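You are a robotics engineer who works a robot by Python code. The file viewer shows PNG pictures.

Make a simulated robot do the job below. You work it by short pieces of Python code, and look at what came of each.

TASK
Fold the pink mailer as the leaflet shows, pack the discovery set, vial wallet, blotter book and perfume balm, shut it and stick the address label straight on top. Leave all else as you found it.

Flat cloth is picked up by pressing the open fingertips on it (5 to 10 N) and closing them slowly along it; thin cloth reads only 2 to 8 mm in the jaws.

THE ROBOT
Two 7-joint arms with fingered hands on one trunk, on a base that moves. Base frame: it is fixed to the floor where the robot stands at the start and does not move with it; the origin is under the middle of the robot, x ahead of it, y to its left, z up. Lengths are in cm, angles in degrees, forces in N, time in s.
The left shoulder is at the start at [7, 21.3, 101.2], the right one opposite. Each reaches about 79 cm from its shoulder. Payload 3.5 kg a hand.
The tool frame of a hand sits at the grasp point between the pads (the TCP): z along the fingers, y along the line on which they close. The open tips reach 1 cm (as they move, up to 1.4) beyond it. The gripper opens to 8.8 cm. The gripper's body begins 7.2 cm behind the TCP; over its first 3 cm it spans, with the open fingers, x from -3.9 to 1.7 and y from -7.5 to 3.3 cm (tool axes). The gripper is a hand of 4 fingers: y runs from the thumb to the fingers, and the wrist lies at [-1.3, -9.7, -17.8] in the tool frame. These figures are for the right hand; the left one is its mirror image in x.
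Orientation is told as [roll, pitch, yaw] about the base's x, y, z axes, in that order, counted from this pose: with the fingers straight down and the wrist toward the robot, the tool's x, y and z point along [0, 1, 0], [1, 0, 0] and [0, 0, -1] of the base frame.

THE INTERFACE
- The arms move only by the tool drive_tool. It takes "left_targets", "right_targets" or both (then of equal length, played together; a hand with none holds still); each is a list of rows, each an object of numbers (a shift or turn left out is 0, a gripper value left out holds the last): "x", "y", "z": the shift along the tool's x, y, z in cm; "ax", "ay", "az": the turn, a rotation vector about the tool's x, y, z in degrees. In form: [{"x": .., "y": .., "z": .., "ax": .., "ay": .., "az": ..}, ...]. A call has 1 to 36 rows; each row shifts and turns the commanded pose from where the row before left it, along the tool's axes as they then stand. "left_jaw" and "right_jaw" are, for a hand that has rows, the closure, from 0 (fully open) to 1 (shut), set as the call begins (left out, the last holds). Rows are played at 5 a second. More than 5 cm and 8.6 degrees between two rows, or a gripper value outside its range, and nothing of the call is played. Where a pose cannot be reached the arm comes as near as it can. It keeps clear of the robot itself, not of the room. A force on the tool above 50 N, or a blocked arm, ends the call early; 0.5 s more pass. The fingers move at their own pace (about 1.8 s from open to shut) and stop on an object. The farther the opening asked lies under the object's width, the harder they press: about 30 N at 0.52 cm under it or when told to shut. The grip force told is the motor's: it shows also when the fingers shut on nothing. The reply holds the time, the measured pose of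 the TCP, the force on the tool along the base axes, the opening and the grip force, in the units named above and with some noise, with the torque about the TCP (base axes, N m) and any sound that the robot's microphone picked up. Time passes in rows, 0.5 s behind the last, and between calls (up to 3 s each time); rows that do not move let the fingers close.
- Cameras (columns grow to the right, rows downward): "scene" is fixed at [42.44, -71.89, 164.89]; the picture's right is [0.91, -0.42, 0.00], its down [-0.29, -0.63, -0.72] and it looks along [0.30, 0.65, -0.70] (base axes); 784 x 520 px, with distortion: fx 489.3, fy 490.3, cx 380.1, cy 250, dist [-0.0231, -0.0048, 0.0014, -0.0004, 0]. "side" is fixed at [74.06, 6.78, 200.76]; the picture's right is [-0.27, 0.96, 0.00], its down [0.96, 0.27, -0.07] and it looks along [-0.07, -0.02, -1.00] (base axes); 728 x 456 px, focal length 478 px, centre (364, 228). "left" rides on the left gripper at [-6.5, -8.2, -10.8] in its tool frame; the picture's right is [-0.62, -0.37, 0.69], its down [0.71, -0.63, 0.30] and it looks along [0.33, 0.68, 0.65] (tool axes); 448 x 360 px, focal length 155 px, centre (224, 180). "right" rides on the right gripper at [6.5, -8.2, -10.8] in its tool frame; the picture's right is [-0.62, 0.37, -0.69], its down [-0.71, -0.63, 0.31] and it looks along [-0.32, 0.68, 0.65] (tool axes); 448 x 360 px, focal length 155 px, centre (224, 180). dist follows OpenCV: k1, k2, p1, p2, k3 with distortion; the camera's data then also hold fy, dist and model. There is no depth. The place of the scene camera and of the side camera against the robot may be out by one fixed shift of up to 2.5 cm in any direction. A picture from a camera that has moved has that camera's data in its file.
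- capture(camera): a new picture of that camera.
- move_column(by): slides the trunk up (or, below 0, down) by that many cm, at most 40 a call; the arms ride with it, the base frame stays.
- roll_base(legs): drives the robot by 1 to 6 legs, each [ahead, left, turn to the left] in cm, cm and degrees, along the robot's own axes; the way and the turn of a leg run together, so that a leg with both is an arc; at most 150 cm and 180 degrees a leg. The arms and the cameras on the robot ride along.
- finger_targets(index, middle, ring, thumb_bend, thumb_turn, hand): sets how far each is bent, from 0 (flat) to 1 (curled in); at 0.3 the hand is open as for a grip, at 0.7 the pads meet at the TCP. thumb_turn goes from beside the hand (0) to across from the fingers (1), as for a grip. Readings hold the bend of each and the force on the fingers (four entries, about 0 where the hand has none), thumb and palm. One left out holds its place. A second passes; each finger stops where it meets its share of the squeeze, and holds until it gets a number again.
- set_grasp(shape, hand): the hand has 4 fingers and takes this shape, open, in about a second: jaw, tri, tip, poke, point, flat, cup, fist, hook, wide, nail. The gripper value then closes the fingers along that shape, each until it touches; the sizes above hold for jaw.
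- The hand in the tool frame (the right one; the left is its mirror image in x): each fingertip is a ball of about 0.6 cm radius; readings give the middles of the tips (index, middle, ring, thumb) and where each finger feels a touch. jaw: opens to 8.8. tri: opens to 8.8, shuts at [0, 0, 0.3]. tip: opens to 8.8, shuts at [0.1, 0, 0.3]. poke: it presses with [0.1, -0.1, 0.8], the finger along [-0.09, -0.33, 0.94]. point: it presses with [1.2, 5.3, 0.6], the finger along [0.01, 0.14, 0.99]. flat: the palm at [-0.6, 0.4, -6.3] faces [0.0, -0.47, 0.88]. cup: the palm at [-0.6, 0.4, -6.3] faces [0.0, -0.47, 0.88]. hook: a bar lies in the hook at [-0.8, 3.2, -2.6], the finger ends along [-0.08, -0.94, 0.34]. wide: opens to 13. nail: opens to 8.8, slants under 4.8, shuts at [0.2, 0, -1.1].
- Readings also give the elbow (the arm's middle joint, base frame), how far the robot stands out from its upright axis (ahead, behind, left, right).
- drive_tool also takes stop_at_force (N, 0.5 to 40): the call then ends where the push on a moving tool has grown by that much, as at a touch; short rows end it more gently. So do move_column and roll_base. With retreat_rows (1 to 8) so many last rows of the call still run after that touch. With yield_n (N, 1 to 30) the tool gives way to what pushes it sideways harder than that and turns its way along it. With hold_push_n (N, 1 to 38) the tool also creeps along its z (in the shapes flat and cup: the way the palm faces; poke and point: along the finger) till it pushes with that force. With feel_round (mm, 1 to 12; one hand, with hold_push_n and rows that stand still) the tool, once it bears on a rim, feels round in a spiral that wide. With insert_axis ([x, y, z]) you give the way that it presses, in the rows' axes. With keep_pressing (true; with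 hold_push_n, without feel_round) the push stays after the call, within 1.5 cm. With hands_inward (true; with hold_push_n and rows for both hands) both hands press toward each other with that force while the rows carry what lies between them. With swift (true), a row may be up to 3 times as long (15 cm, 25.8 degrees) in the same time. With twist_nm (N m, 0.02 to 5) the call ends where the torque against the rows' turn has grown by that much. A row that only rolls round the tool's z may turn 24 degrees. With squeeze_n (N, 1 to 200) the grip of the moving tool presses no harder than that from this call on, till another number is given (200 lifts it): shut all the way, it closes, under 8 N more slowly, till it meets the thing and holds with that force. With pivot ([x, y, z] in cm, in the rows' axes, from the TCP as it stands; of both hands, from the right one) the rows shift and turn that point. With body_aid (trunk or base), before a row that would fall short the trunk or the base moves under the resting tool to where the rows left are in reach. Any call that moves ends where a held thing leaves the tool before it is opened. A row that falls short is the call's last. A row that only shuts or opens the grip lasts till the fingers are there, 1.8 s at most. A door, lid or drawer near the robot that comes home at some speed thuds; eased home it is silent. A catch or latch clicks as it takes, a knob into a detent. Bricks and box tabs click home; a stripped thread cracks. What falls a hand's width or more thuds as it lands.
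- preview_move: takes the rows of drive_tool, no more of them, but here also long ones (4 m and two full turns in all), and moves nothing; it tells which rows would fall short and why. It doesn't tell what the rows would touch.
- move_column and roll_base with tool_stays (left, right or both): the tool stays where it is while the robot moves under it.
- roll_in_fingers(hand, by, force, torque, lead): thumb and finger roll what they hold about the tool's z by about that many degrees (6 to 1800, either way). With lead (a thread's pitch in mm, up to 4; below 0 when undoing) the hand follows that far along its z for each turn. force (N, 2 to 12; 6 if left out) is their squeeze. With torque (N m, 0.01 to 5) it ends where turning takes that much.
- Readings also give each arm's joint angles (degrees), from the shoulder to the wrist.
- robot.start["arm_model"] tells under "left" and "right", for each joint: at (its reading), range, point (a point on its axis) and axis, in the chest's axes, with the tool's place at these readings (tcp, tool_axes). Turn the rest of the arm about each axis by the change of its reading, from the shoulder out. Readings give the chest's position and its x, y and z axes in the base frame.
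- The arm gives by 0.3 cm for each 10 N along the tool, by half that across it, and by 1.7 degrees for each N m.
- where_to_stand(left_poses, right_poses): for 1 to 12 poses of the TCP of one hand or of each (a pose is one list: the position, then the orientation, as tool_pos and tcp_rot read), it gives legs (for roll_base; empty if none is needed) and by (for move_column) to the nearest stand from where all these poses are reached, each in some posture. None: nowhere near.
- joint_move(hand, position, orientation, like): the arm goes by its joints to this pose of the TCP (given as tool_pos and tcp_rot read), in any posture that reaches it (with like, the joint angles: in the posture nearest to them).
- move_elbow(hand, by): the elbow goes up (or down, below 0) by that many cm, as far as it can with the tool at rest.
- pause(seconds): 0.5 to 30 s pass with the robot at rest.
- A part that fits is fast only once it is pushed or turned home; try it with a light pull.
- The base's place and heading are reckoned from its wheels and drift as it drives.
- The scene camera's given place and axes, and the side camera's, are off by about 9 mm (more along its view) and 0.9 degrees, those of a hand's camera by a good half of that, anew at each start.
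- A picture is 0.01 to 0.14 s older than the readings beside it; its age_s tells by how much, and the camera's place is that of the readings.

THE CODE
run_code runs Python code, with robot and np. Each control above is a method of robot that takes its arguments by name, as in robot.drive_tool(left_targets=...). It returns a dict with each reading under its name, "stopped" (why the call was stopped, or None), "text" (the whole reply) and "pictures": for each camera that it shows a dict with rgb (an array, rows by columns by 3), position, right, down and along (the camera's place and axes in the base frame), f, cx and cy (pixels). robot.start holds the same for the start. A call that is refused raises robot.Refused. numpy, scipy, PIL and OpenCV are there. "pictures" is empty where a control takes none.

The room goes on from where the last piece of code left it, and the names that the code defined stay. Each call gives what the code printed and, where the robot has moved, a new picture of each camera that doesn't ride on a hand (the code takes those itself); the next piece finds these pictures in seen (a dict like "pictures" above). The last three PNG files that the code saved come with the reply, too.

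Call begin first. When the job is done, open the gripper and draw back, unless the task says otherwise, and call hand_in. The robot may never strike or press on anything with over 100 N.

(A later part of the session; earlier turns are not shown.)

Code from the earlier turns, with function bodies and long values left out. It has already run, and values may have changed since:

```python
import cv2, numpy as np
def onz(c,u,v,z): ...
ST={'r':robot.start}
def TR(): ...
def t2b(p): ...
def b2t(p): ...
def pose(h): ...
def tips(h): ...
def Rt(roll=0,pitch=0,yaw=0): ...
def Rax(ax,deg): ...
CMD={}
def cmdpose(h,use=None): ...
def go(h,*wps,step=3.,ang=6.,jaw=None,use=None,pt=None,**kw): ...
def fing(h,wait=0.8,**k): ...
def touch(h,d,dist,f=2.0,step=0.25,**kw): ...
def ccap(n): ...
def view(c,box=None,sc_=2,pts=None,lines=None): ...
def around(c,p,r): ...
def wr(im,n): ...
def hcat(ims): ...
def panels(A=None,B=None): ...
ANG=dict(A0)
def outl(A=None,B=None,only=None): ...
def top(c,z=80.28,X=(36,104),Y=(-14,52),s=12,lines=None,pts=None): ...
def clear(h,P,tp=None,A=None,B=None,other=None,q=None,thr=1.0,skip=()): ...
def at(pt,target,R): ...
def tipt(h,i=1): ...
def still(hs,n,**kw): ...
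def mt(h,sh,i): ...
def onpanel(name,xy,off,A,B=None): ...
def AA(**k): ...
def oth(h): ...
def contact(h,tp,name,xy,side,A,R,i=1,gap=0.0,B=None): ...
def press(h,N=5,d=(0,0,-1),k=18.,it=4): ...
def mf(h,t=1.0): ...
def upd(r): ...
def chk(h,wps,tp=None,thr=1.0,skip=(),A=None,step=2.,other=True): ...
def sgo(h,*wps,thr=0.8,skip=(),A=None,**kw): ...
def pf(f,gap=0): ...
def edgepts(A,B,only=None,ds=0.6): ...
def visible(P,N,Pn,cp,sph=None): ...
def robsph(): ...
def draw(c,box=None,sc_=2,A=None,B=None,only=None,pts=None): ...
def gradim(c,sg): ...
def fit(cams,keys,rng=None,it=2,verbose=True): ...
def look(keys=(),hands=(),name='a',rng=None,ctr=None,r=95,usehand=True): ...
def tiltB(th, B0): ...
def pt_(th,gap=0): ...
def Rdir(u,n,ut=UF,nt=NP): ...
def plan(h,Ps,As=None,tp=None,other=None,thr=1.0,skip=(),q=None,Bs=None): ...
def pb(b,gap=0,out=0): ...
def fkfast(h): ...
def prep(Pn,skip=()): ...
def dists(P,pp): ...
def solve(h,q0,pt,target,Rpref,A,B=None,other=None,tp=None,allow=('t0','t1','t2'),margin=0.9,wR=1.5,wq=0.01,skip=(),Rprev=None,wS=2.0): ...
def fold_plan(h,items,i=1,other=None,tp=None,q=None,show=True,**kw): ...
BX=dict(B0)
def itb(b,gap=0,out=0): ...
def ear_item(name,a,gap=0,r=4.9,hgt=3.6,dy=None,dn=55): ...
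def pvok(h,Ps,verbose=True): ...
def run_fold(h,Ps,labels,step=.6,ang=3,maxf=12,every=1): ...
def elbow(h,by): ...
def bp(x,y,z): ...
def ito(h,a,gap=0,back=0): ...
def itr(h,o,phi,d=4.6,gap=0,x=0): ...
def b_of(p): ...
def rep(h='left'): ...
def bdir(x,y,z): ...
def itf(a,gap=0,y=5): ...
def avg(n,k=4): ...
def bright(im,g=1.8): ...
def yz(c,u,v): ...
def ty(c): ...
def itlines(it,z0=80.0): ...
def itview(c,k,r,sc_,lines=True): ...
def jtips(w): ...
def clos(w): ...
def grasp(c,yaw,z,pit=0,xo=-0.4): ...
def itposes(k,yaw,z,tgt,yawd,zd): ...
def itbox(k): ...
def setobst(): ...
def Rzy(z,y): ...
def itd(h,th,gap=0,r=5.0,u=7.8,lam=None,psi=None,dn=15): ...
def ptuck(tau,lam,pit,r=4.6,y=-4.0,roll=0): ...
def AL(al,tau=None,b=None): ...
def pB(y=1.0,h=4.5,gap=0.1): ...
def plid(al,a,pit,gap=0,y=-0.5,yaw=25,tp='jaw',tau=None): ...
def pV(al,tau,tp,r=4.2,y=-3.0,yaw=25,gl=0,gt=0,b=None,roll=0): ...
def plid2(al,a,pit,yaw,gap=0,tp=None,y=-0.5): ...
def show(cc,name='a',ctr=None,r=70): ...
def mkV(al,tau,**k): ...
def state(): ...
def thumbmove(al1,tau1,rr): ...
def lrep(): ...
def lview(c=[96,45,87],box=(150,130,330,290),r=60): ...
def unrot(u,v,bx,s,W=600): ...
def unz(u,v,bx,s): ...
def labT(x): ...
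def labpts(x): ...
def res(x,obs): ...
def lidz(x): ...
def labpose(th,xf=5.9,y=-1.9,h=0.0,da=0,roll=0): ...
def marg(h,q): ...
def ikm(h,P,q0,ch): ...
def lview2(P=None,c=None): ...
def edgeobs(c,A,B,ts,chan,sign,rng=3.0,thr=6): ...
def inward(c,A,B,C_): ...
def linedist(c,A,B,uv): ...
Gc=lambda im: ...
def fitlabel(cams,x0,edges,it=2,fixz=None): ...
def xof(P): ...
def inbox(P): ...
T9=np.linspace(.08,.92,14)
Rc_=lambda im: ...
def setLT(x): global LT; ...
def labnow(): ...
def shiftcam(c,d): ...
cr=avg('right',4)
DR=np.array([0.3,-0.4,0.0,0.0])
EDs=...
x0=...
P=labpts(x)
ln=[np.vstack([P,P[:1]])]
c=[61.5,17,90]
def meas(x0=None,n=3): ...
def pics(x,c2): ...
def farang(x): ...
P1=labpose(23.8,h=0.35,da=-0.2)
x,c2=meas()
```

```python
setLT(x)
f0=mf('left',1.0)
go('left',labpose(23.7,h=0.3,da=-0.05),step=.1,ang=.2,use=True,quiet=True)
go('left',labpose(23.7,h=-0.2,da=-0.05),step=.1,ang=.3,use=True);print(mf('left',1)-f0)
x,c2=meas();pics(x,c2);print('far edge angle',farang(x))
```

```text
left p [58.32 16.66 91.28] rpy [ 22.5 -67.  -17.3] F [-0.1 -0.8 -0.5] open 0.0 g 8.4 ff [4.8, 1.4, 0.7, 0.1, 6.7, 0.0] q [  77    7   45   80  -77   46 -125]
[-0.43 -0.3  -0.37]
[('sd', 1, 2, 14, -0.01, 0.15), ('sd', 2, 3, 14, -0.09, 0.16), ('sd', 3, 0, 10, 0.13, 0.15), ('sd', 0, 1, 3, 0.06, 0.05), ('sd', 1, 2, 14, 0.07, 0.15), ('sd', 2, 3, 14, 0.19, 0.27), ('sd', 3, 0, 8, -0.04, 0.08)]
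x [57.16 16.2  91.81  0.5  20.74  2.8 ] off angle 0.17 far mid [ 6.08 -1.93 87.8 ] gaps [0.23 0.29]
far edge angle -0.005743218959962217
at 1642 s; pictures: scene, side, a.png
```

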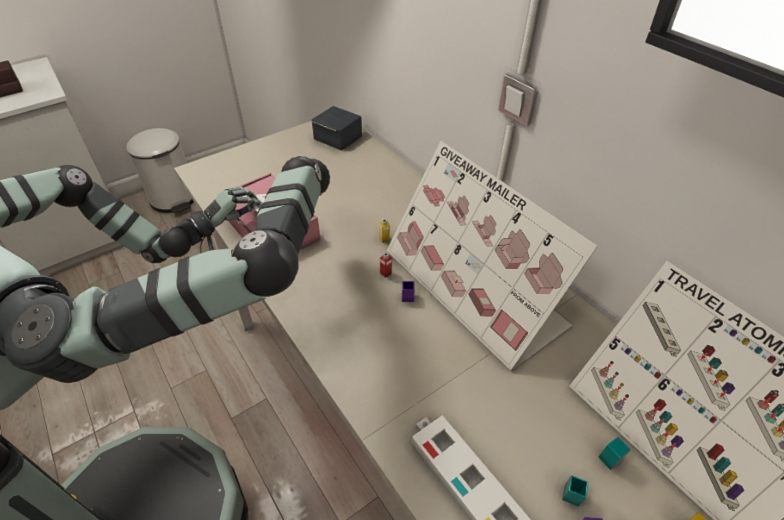

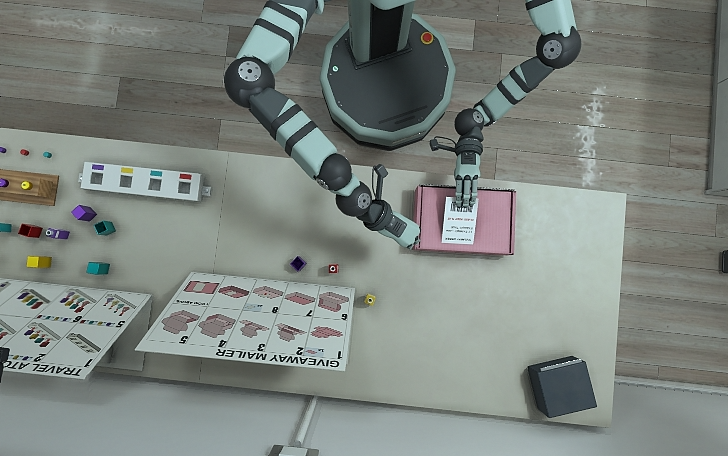

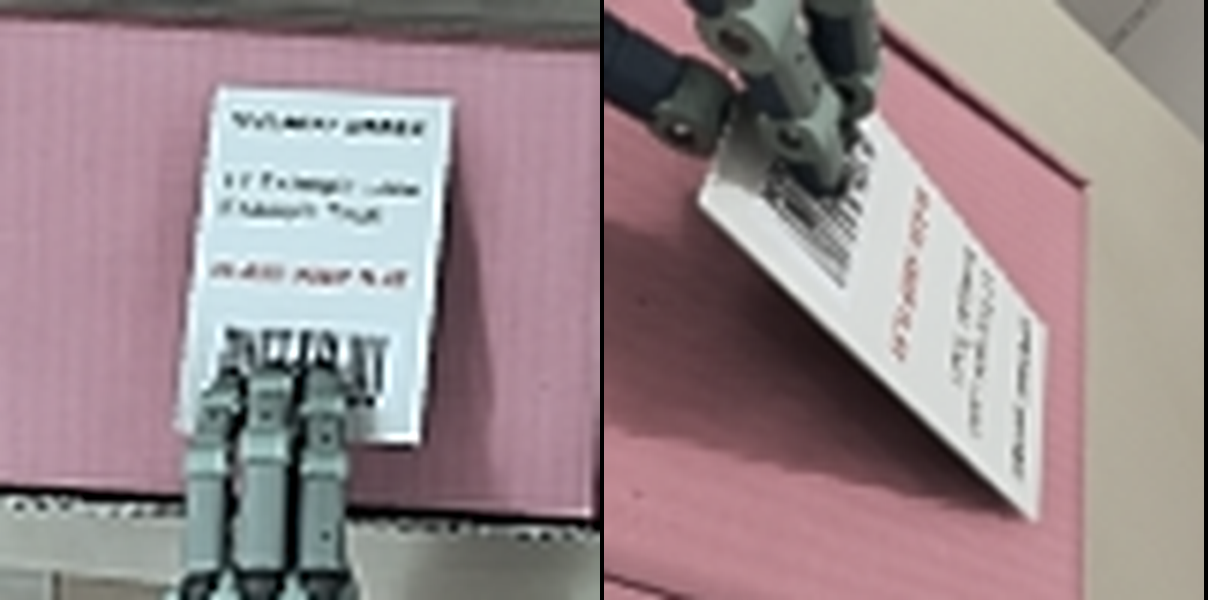

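```python
xlab=x.copy()
def rp(x,y,z): return bp(x,y,z)-DR[:3]
ptR=tipt('right',0)
RP=Rt(0,-12,72)
Ps=[at(ptR,rp(5.4,-1.9,93),RP),at(ptR,rp(5.4,-1.9,89.6),RP)]
plan('right',Ps+[at(ptR,rp(5.4,-1.9,88.2),RP)],other=oth('right'),thr=3)
if pvok('right',Ps):
    go('right',*Ps,step=1,ang=3)
    fr0=mf('right',1.0)
    wr(view(ccap('right'),(100,90,300,260),4),'b')
    r=touch('right',[0,0,-1],1.7,f=2.0,step=0.1)
    print(inbox(tips('right')[0]+DR[:3]),mf('right',.6)-fr0,mf('left',.6)-f0,ST['r']['right_finger forces'],ST['r']['left_finger forces'])
    c2=[avg('side',3),shiftcam(avg('right',3),DR)]
    wr(hcat([np.rot90(view(c2[0],around(c2[0],[61.5,17,90],40),7.5),2),view(c2[1],(120,110,280,270),3.75)]),'a')
```

```text
0 [66.9 17.  93.2] [102  25  68  60  29 -20 -84] 0.0 
1 [66.9 17.  89.8] [ 98  25  68  60  26 -19 -85] 0.0 b[t0 2.6] lid[t0 1.4]
2 [66.9 17.  88.4] [ 96  24  67  59  24 -18 -86] 0.0 b[t0 2.0 f2 2.5 f1 2.9] lid[t0 0.0 f2 2.5 f1 2.5]
right p [67.11 17.14 89.82] rpy [  0.1 -12.3  72. ] F [-0.6 -0.3 -0.3] open 0.02 g 0.0 ff [0.1, 0.0, 0.1, 0.1, 0.1, 0.0] q [ 99  25  66  61  23 -19 -83]
STOPPED: stopped in row 14 (right hand): the force on the tool changed by as much as was asked; the commanded pose now 
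[ 5.45 -1.85 88.52] [ 0.43 -0.47  0.22] [-0.08 -0.03  0.2 ] [0.2, 0.1, 0.1, 0.0, 0.0, 0.0] [4.5, 1.1, 0.5, 0.1, 5.9, 0.1]
at 1652 s; pictures: scene, side, b.png, a.png
```

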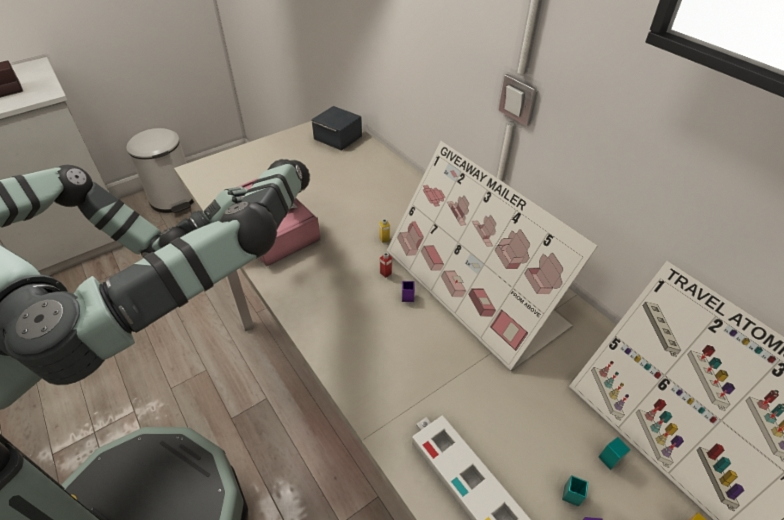

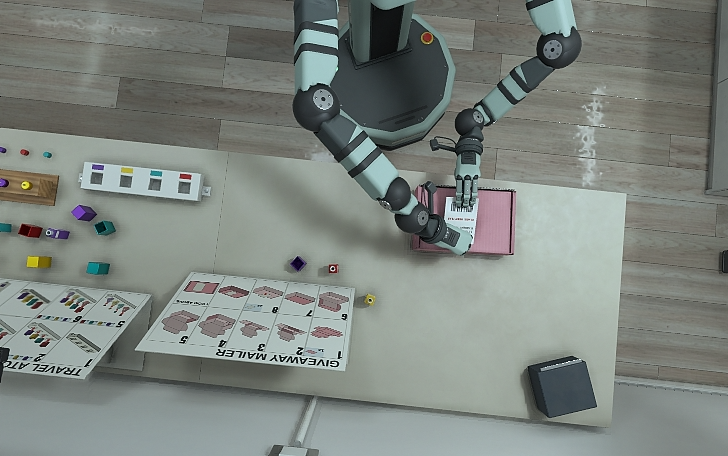

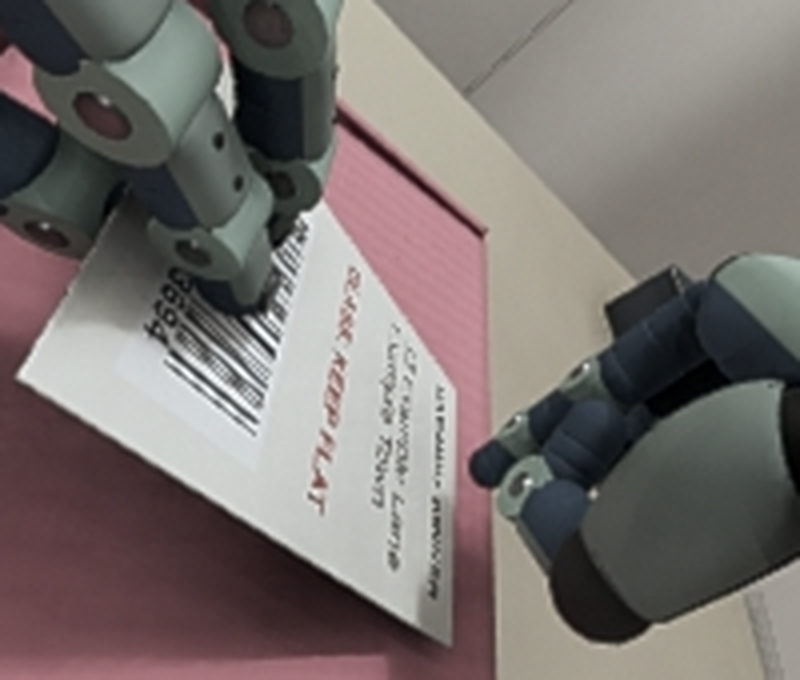

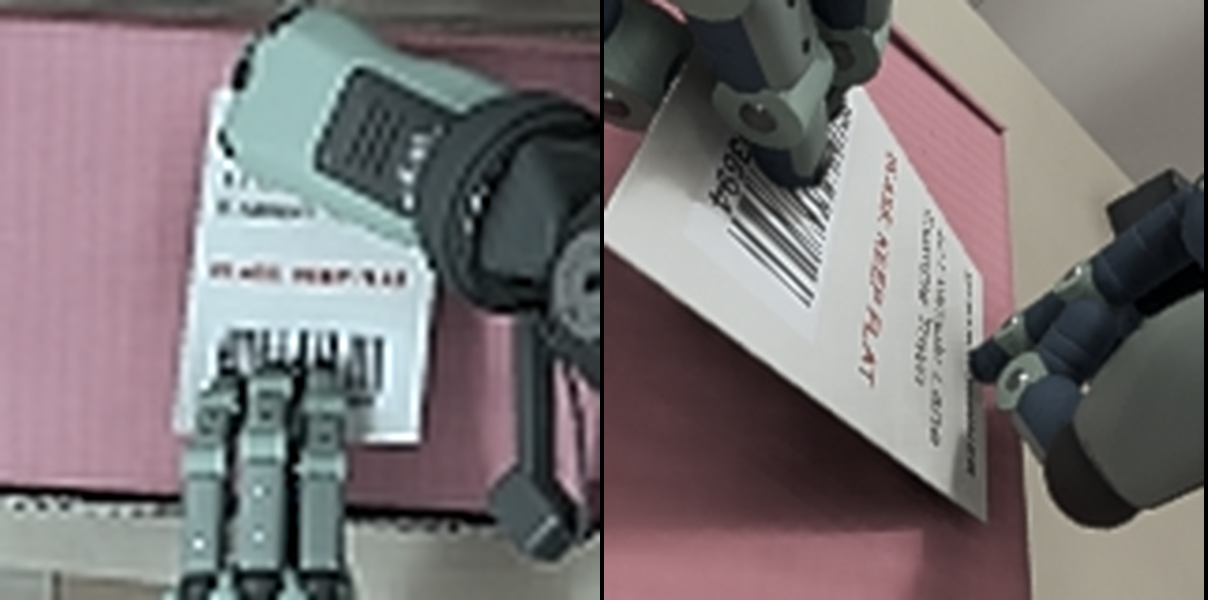

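```python
def pressdown(h,N,fb,maxd=1.0,step=0.1):
    p,R=cmdpose(h,True) if h in CMD else pose(h);CMD[h]=(p,R);d=0
    while d<maxd:
        f=mf(h,.5)-fb
        if f[2]>=N: break
        st=step if N-f[2]>2 else step/2
        d+=st;go(h,(p-[0,0,d],R),step=.1,use=True,quiet=True)
        if h not in CMD: break
    f=mf(h,.5)-fb
    print('pressed',round(d,2),'tip',inbox(tips(h)[0]+DR[:3]),'F',f.round(1),ST['r'][h+'_finger forces'])
    return f
pressdown('right',5.5,fr0)
print(mf('left',.6)-f0,ST['r']['left_finger forces'])
def pics2(box=(120,110,280,270)):
    c2=[avg('side',3),shiftcam(avg('right',3),DR)]
    wr(hcat([np.rot90(view(c2[0],around(c2[0],[61.5,17,90],40),7.5),2),view(c2[1],box,600/(box[3]-box[1]))]),'a');return c2
c2=pics2((70,80,280,290))
```

```text
pressed 0.45 tip [ 5.63 -1.65 88.37] F [ 0.9 -0.5  5.9] [5.9, 0.0, 0.0, 0.1, 0.0, 0.0]
[-0.69 -0.13 -0.61] [4.0, 1.6, 0.0, 0.1, 5.9, 0.0]
at 1660 s; pictures: scene, side, a.png
```

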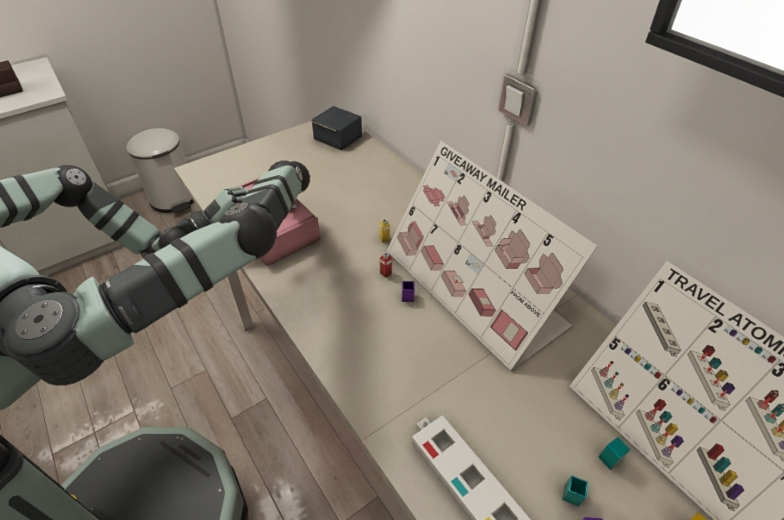

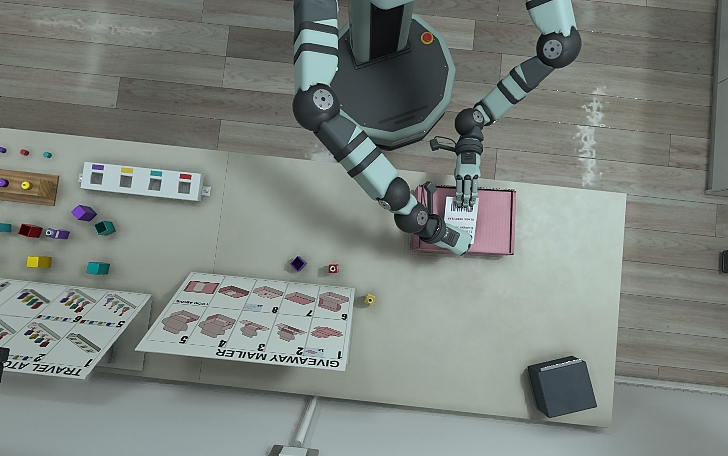

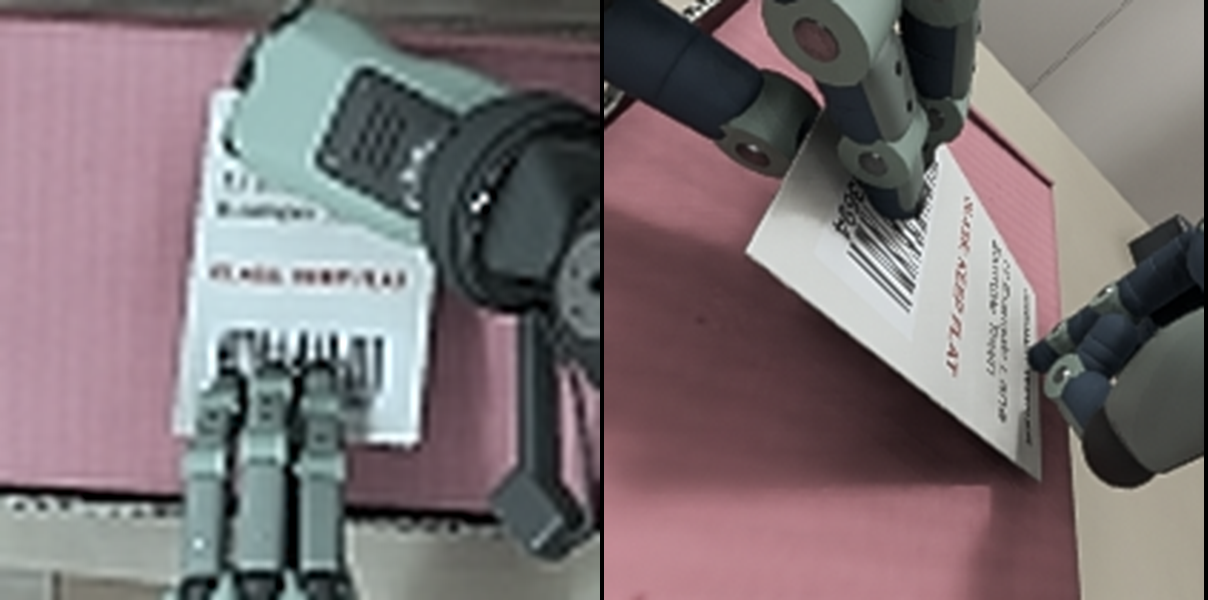

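```python
pl,Rl=cmdpose('left',True)
hp=bp(6.08,-1.9,87.8)-DR[:3];ax=bdir(0,1,0)
def arc(a):
    Q=Rax(ax,-a);return (hp+Q@(pl-hp),Q@Rl)
for a in (0,2,4,6):
    P=arc(a);print(a,P[0],clear('left',(P[0]+DR[:3],P[1]),thr=2.5))
print(ST['r']['left_bend'],ST['r']['left_fingertips'])
go('left',arc(2.5),step=.1,ang=.5,use=True)
print(mf('left',.6)-f0,mf('right',.6)-fr0,ST['r']['left_finger forces'])
c2=pics2((40,50,280,290))
```

```text
0 [58.26 16.61 91.27] f[th 1.5 t3 1.8] lid[th 2.0 t3 2.3] t[th 2.0 t3 2.3]
2 [58.15 16.61 90.95] f[th 1.0 t3 1.3] lid[th 1.6 t3 1.9] t[th 1.6 t3 1.9]
4 [58.04 16.6  90.62] f[th 0.5 t3 0.8] lid[th 1.1 t3 1.4] t[th 1.1 t3 1.4]
6 [57.95 16.6  90.29] f[th 0.0 t3 0.3] lid[th 0.7 t3 1.0] t[th 0.7 t3 1.0]
[0.7, 0.71, 0.71, 0.71, 1.0] [[-0.5, 0.39, 0.31], [0.92, 0.25, 0.17], [2.34, 0.24, -0.05], [-0.07, -0.42, 0.15]]
left p [58.19 16.54 90.94] rpy [ 25.2 -69.2 -20. ] F [-1.2 -0.6  0.5] open 0.0 g 7.5 ff [4.1, 1.7, 0.1, 0.0, 6.1, 0.0] q [  70    9   53   77  -76   37 -130]
[-2.11 -0.13  0.05] [1.17 0.25 5.83] [4.1, 1.6, 0.1, 0.1, 6.1, 0.0]
at 1664 s; pictures: scene, side, a.png
```

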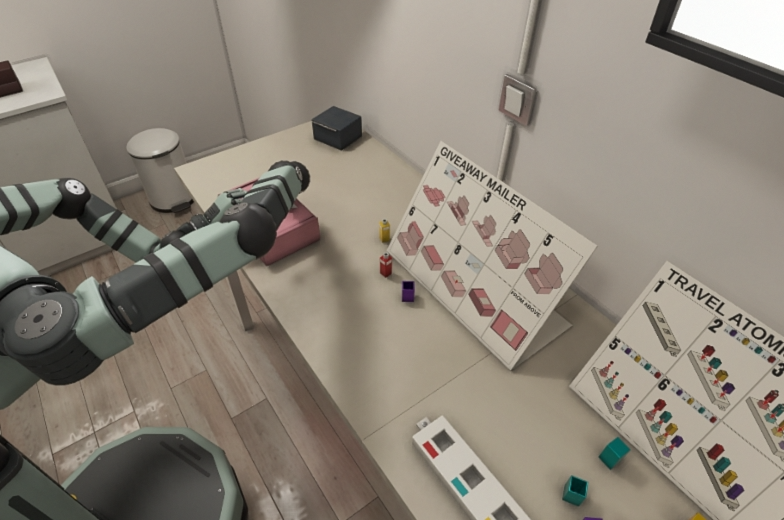

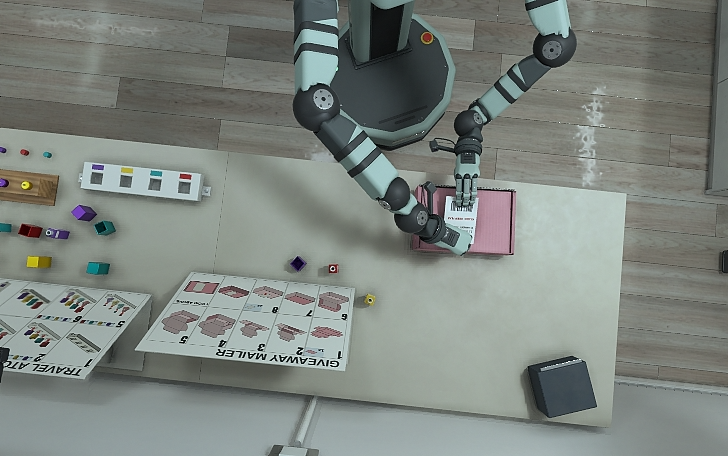

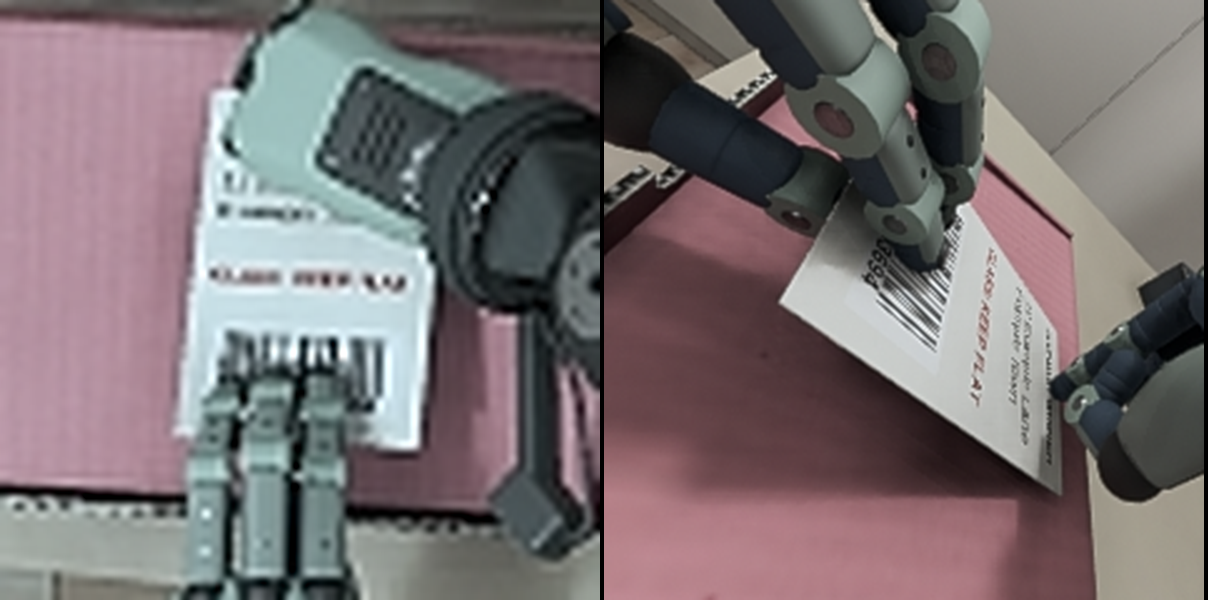

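```python
r=fing('left',index=0.6,middle=0.6,ring=0.6)
print(ST['r']['left_bend'],ST['r']['left_fingertips'])
print(mf('left',.6)-f0,mf('right',.6)-fr0,ST['r']['left_finger forces'])
c2=pics2((40,50,280,290))
```

```text
[0.62, 0.6, 0.61, 0.72, 1.0] [[-0.4, 1.37, 0.35], [0.93, 1.65, 0.41], [2.34, 1.67, 0.0], [0.04, -0.5, 0.3]]
[-0.2  -0.16 -0.87] [ 0.88 -0.07  6.1 ] [0.0, 0.0, 0.0, 0.0, 0.4, 0.0]
at 1667 s; pictures: scene, side, a.png
```

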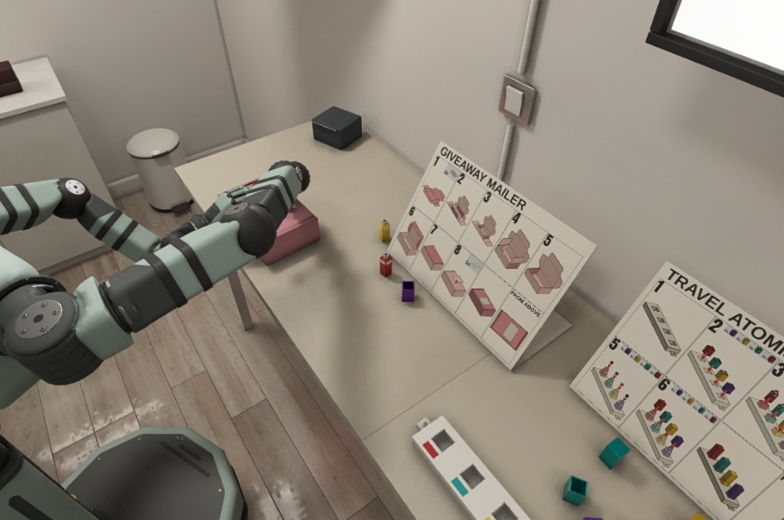

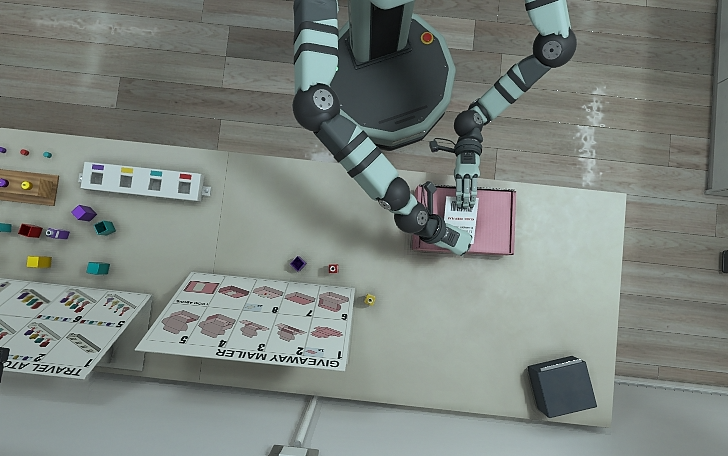

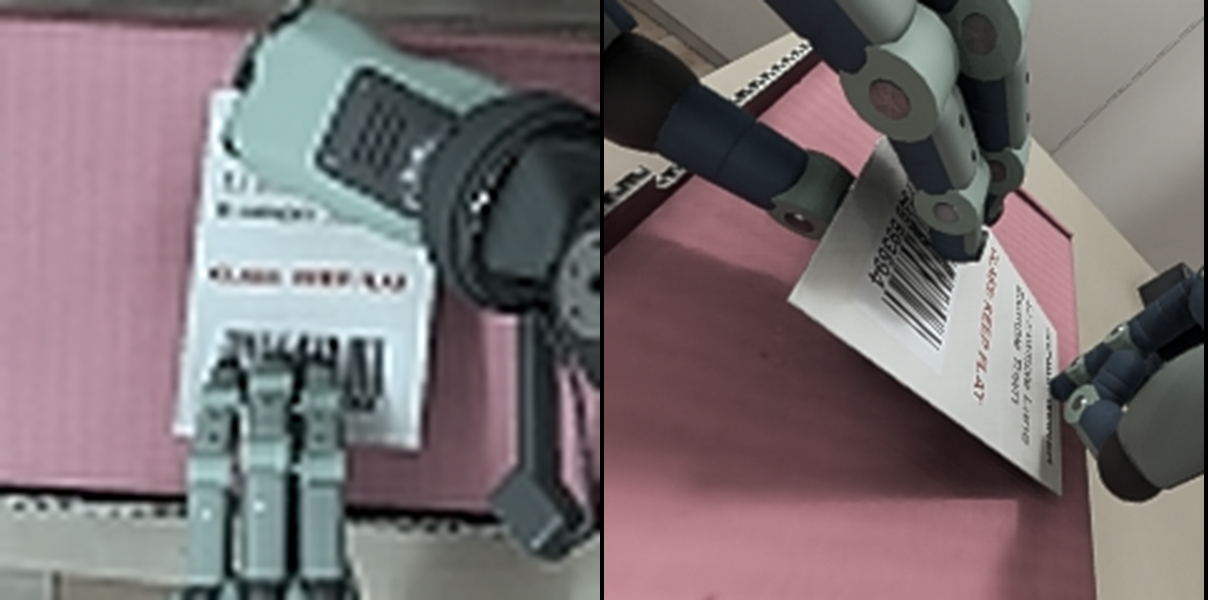

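```python
pl,Rl=cmdpose('left',True)
for d in (0.5,1.0,1.5):
    r=go('left',(pl+bdir(-d,0,0),Rl),step=.15,use=True,quiet=True)
    f=mf('left',.5)-f0
    print(d,f.round(1),(mf('right',.5)-fr0).round(1),ST['r']['left_finger forces'],clear('left',(pose('left')[0]+DR[:3],Rl),thr=1.5))
    if np.linalg.norm(f)>3 or r['stopped']: break
c2=pics2((40,50,280,290))
```

```text
0.5 [-0.3 -0.4 -0.6] [0.7 0.  6. ] [0.0, 0.0, 0.0, 0.0, 0.4, 0.0] f[th 1.0 t3 1.3]
1.0 [-0.4 -0.2 -0.5] [ 0.2 -0.6  5.1] [0.1, 0.1, 0.0, 0.0, 0.3, 0.0] f[th 1.2 t3 1.5]
1.5 [-0.8 -0.1 -0.4] [ 0.4 -0.7  4.7] [0.0, 0.1, 0.0, 0.0, 0.3, 0.0] f[th 1.3 t3 1.5]
at 1674 s; pictures: scene, side, a.png
```

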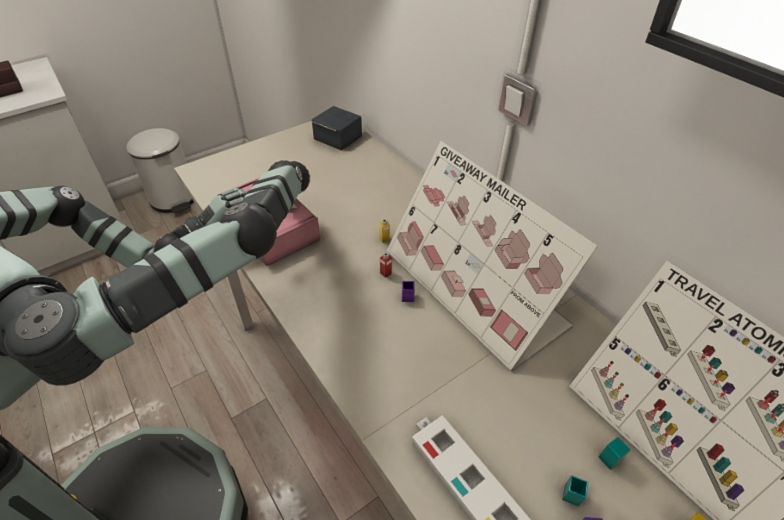

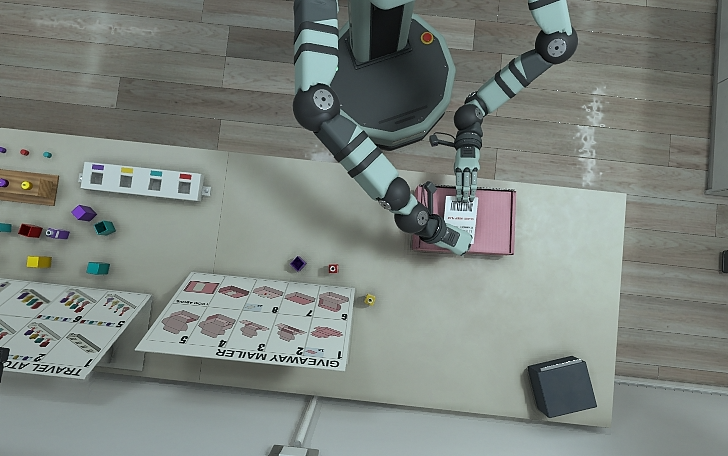

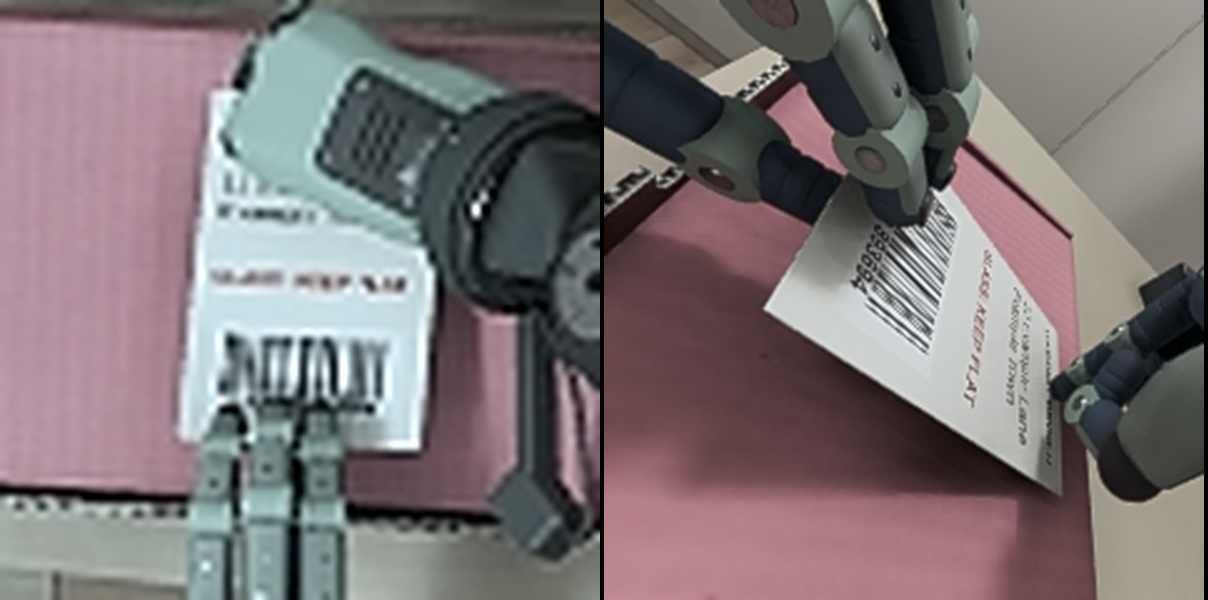

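```python
pl,Rl=cmdpose('left',True);tt=tipt('left',3);tp0=pl+Rl@tt
Ps=[at(tt,tp0+bdir(-0.15,0,-0.8),Rax(ax,7)@Rl),at(tt,tp0+bdir(-0.3,0,-1.5),Rax(ax,14)@Rl),at(tt,tp0+bdir(-1.3,0,-1.5),Rax(ax,14)@Rl),at(tt,tp0+bdir(-2.5,0,-1.3),Rax(ax,14)@Rl)]
plan('left',[(a+DR[:3],b) for a,b in Ps],thr=1.5)
plan('left',Ps,other=oth('left'),thr=2.0,skip=('f','lid','t'))
if pvok('left',Ps):
    for P in Ps:
        r=go('left',P,step=.2,ang=1.2,use=True,quiet=True,pt=tt)
        f=mf('left',.5)-f0
        print(inbox(tips('left')[3]+DR[:3]),f.round(1),(mf('right',.5)-fr0).round(1),ST['r']['left_finger forces'])
        if np.linalg.norm(f)>3 or r['stopped']: break
c2=pics2((40,50,280,290))
```

```text
0 [56.8 16.1 90.1] [  67   15   63   87  -68   37 -136] 0.0 f[t3 1.1 th 1.4]
1 [56.8 16.1 89.4] [  69   17   65   92  -58   43 -132] 0.0 f[t3 0.8 th 1.4] lid[t3 1.0] t[t3 1.2]
2 [55.8 16.1 89.4] [  69   18   64   94  -61   43 -135] 0.0 f[t3 0.8] lid[t3 1.0] t[t3 1.1]
3 [54.6 16.  89.6] [  69   19   63   97  -64   44 -138] 0.0 f[t3 0.9] lid[t3 1.2] t[t3 1.2]
0 [56.5 16.5 90.1] [  67   16   62   88  -68   37 -136] 0.0 
1 [56.5 16.5 89.4] [  69   18   64   93  -59   43 -133] 0.0 
2 [55.5 16.5 89.4] [  69   19   64   95  -61   43 -135] 0.0 
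3 [54.3 16.4 89.6] [  69   20   63   98  -64   43 -138] 0.0 
[-4.59 -1.98 89.69] [-0.6  0.1 -0.5] [-0.1 -0.3  4.6] [0.1, 0.0, 0.0, 0.1, 0.2, 0.0]
[-4.78 -2.   88.87] [-0.3  0.1 -0.5] [ 0.2 -0.4  3.8] [0.0, 0.1, 0.0, 0.0, 0.2, 0.1]
[-5.98 -2.05 88.86] [-0.4  0.1 -0.2] [ 0.5 -0.1  3.2] [0.1, 0.1, 0.0, 0.0, 0.0, 0.1]
[-7.03 -2.01 89.15] [-0.2 -0.1 -0.5] [-0.3 -0.4  3.6] [0.0, 0.0, 0.0, 0.1, 0.0, 0.0]
at 1684 s; pictures: scene, side, a.png
```

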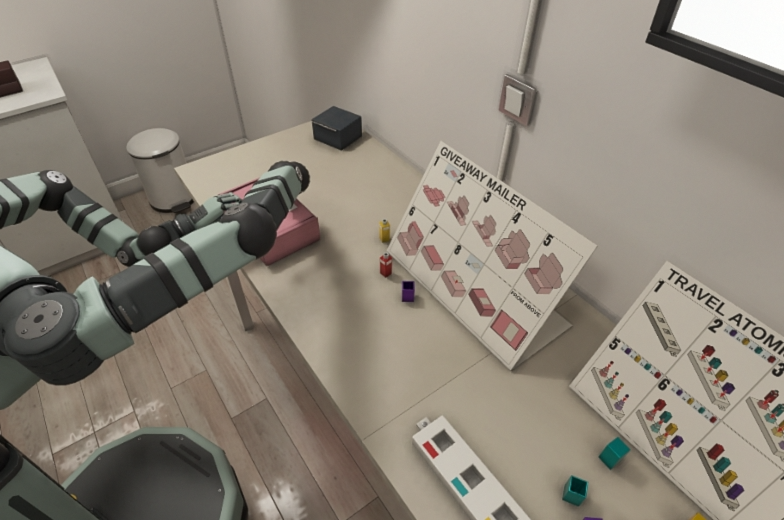

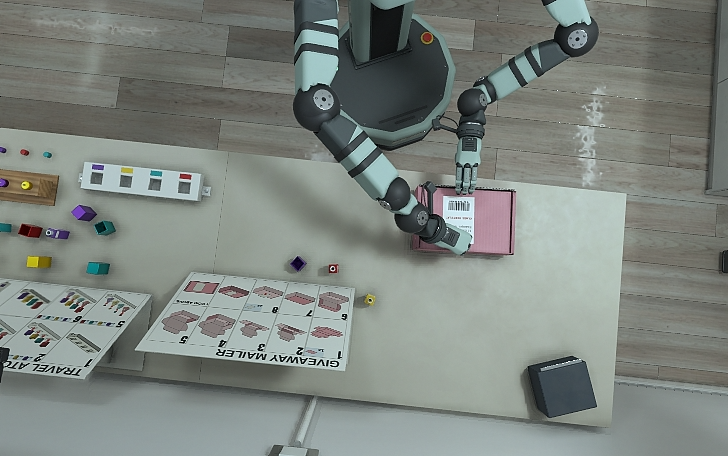

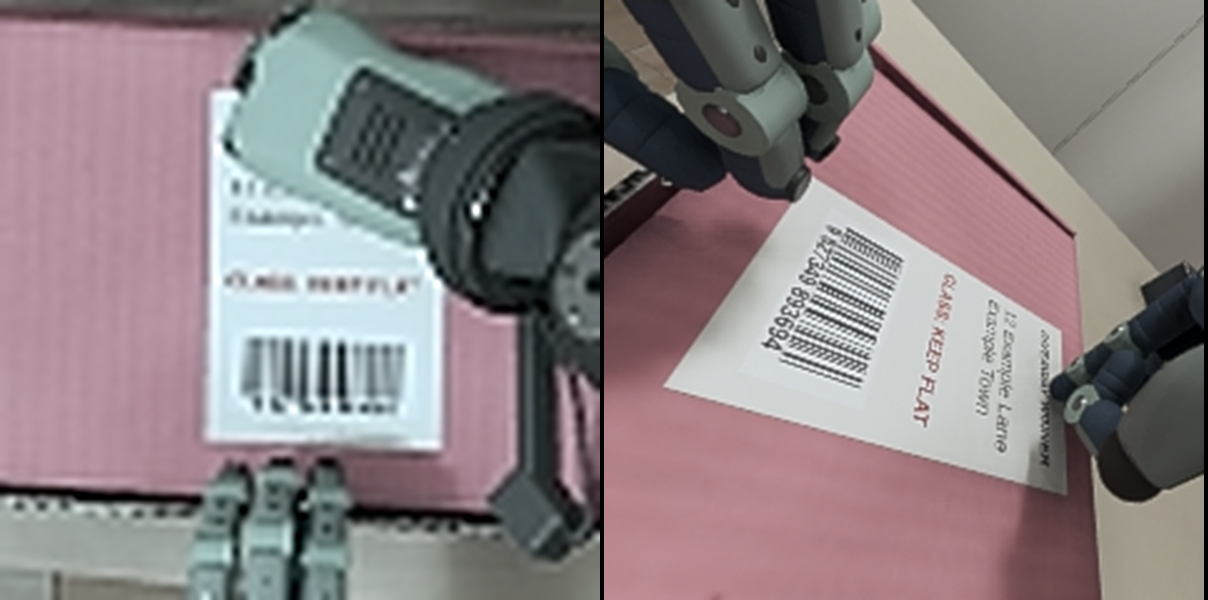

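```python
pl,Rl=cmdpose('left',True)
Ps=[(pl+bdir(-1,0,2),Rl),(pl+bdir(-4,8,8),Rt(0,-45,-10))]
plan('left',Ps,other=oth('left'),thr=2.0)
if pvok('left',Ps): go('left',*Ps,step=1,ang=3,use=True)
pr,Rr=cmdpose('right',True)
go('right',(pr+[0,0,1.0],Rr),step=.15,use=True)
Ps=[(pr+[0,0,4],Rr),(pr+bdir(-2,-12,8),Rr)]
if pvok('right',Ps): go('right',*Ps,step=1.5,use=True)
def measflat(n=6):
    S=avg('side',n);res={}
    Pl=panels(ANG)['lid'][0]
    Lq=np.array([bp(-5.25,1.9,lidz(-5.25)+.2),bp(-5.25,-5.7,lidz(-5.25)+.2),bp(6.08,-5.7,lidz(6.08)+.2),bp(6.08,1.9,lidz(6.08)+.2)])
    for nm,Pq,ch,rg in(('lid',Pl,Rc_,2.0),('label',Lq,Gc,2.5)):
        angs=[]
        for i in range(4):
            A,B=Pq[i],Pq[(i+1)%4];o=edgeobs(S,A,B,np.linspace(.08,.92,40),ch,inward(S,A,B,Pq.mean(0)),rng=rg,thr=3)
            Qb=inbox(np.array([b2t(onz(S,*uv,(A+(B-A)*t)[2])) for t,uv in o]))
            k=0 if abs(inbox(A)[0]-inbox(B)[0])<1 else 1
            co=np.polyfit(Qb[:,1-k],Qb[:,k],1);an=np.degrees(np.arctan(co[0]))*(1 if k==1 else -1);angs.append(an)
            print(nm,i,len(o),'xy'[k],'=',Qb[:,k].mean().round(2),'angle',an.round(2),'res',np.std(Qb[:,k]-np.polyval(co,Qb[:,1-k])).round(3))
        res[nm]=np.mean(angs)
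    print('label - lid angle: %.2f'%(res['label']-res['lid']));return S
S=measflat()
wr(top(S,z=87.5,X=(51,72),Y=(3,34),s=30),'a');wr(view(avg('right',2),(20,40,260,260),4),'b')
```

```text
0 [53.3 16.4 91.6] [  72   21   62  103  -67   46 -141] 0.0 
1 [49.9 24.2 97.6] [ 96  49  64 118 -16  33 -93] 0.1 
left p [49.99 24.2  97.67] rpy [  0.1 -44.9 -10.3] F [0.1 0.1 0.7] open 0.78 g 0.0 ff [0.0, 0.0, 0.0, 0.0, 0.0, 0.0] q [ 93  49  68 118 -13  32 -94]
right p [66.7  17.08 89.34] rpy [  0.1 -12.2  72. ] F [ 1.   0.5 -0.9] open 0.02 g 0.1 ff [0.0, 0.1, 0.0, 0.1, 0.1, 0.0] q [ 98  25  65  61  22 -18 -83]
right p [65.5   5.08 96.34] rpy [  0.1 -12.2  72. ] F [ 0.4 -0.1 -0.3] open 0.02 g 0.1 ff [0.1, 0.1, 0.1, 0.1, 0.0, 0.0] q [114  47  62  83  30 -21 -85]
lid 0 40 x = 7.78 angle 0.01 res 0.043
lid 1 40 y = 10.79 angle -0.05 res 0.025
lid 2 40 x = -7.35 angle 0.05 res 0.045
lid 3 37 y = -10.71 angle 0.27 res 0.136
label 0 40 x = -5.41 angle 0.45 res 0.038
label 1 40 y = -5.67 angle 0.61 res 0.04
label 2 40 x = 5.99 angle 0.58 res 0.04
label 3 40 y = 1.93 angle 1.43 res 0.025
label - lid angle: 0.70
at 1692 s; pictures: scene, side, a.png, b.png
```

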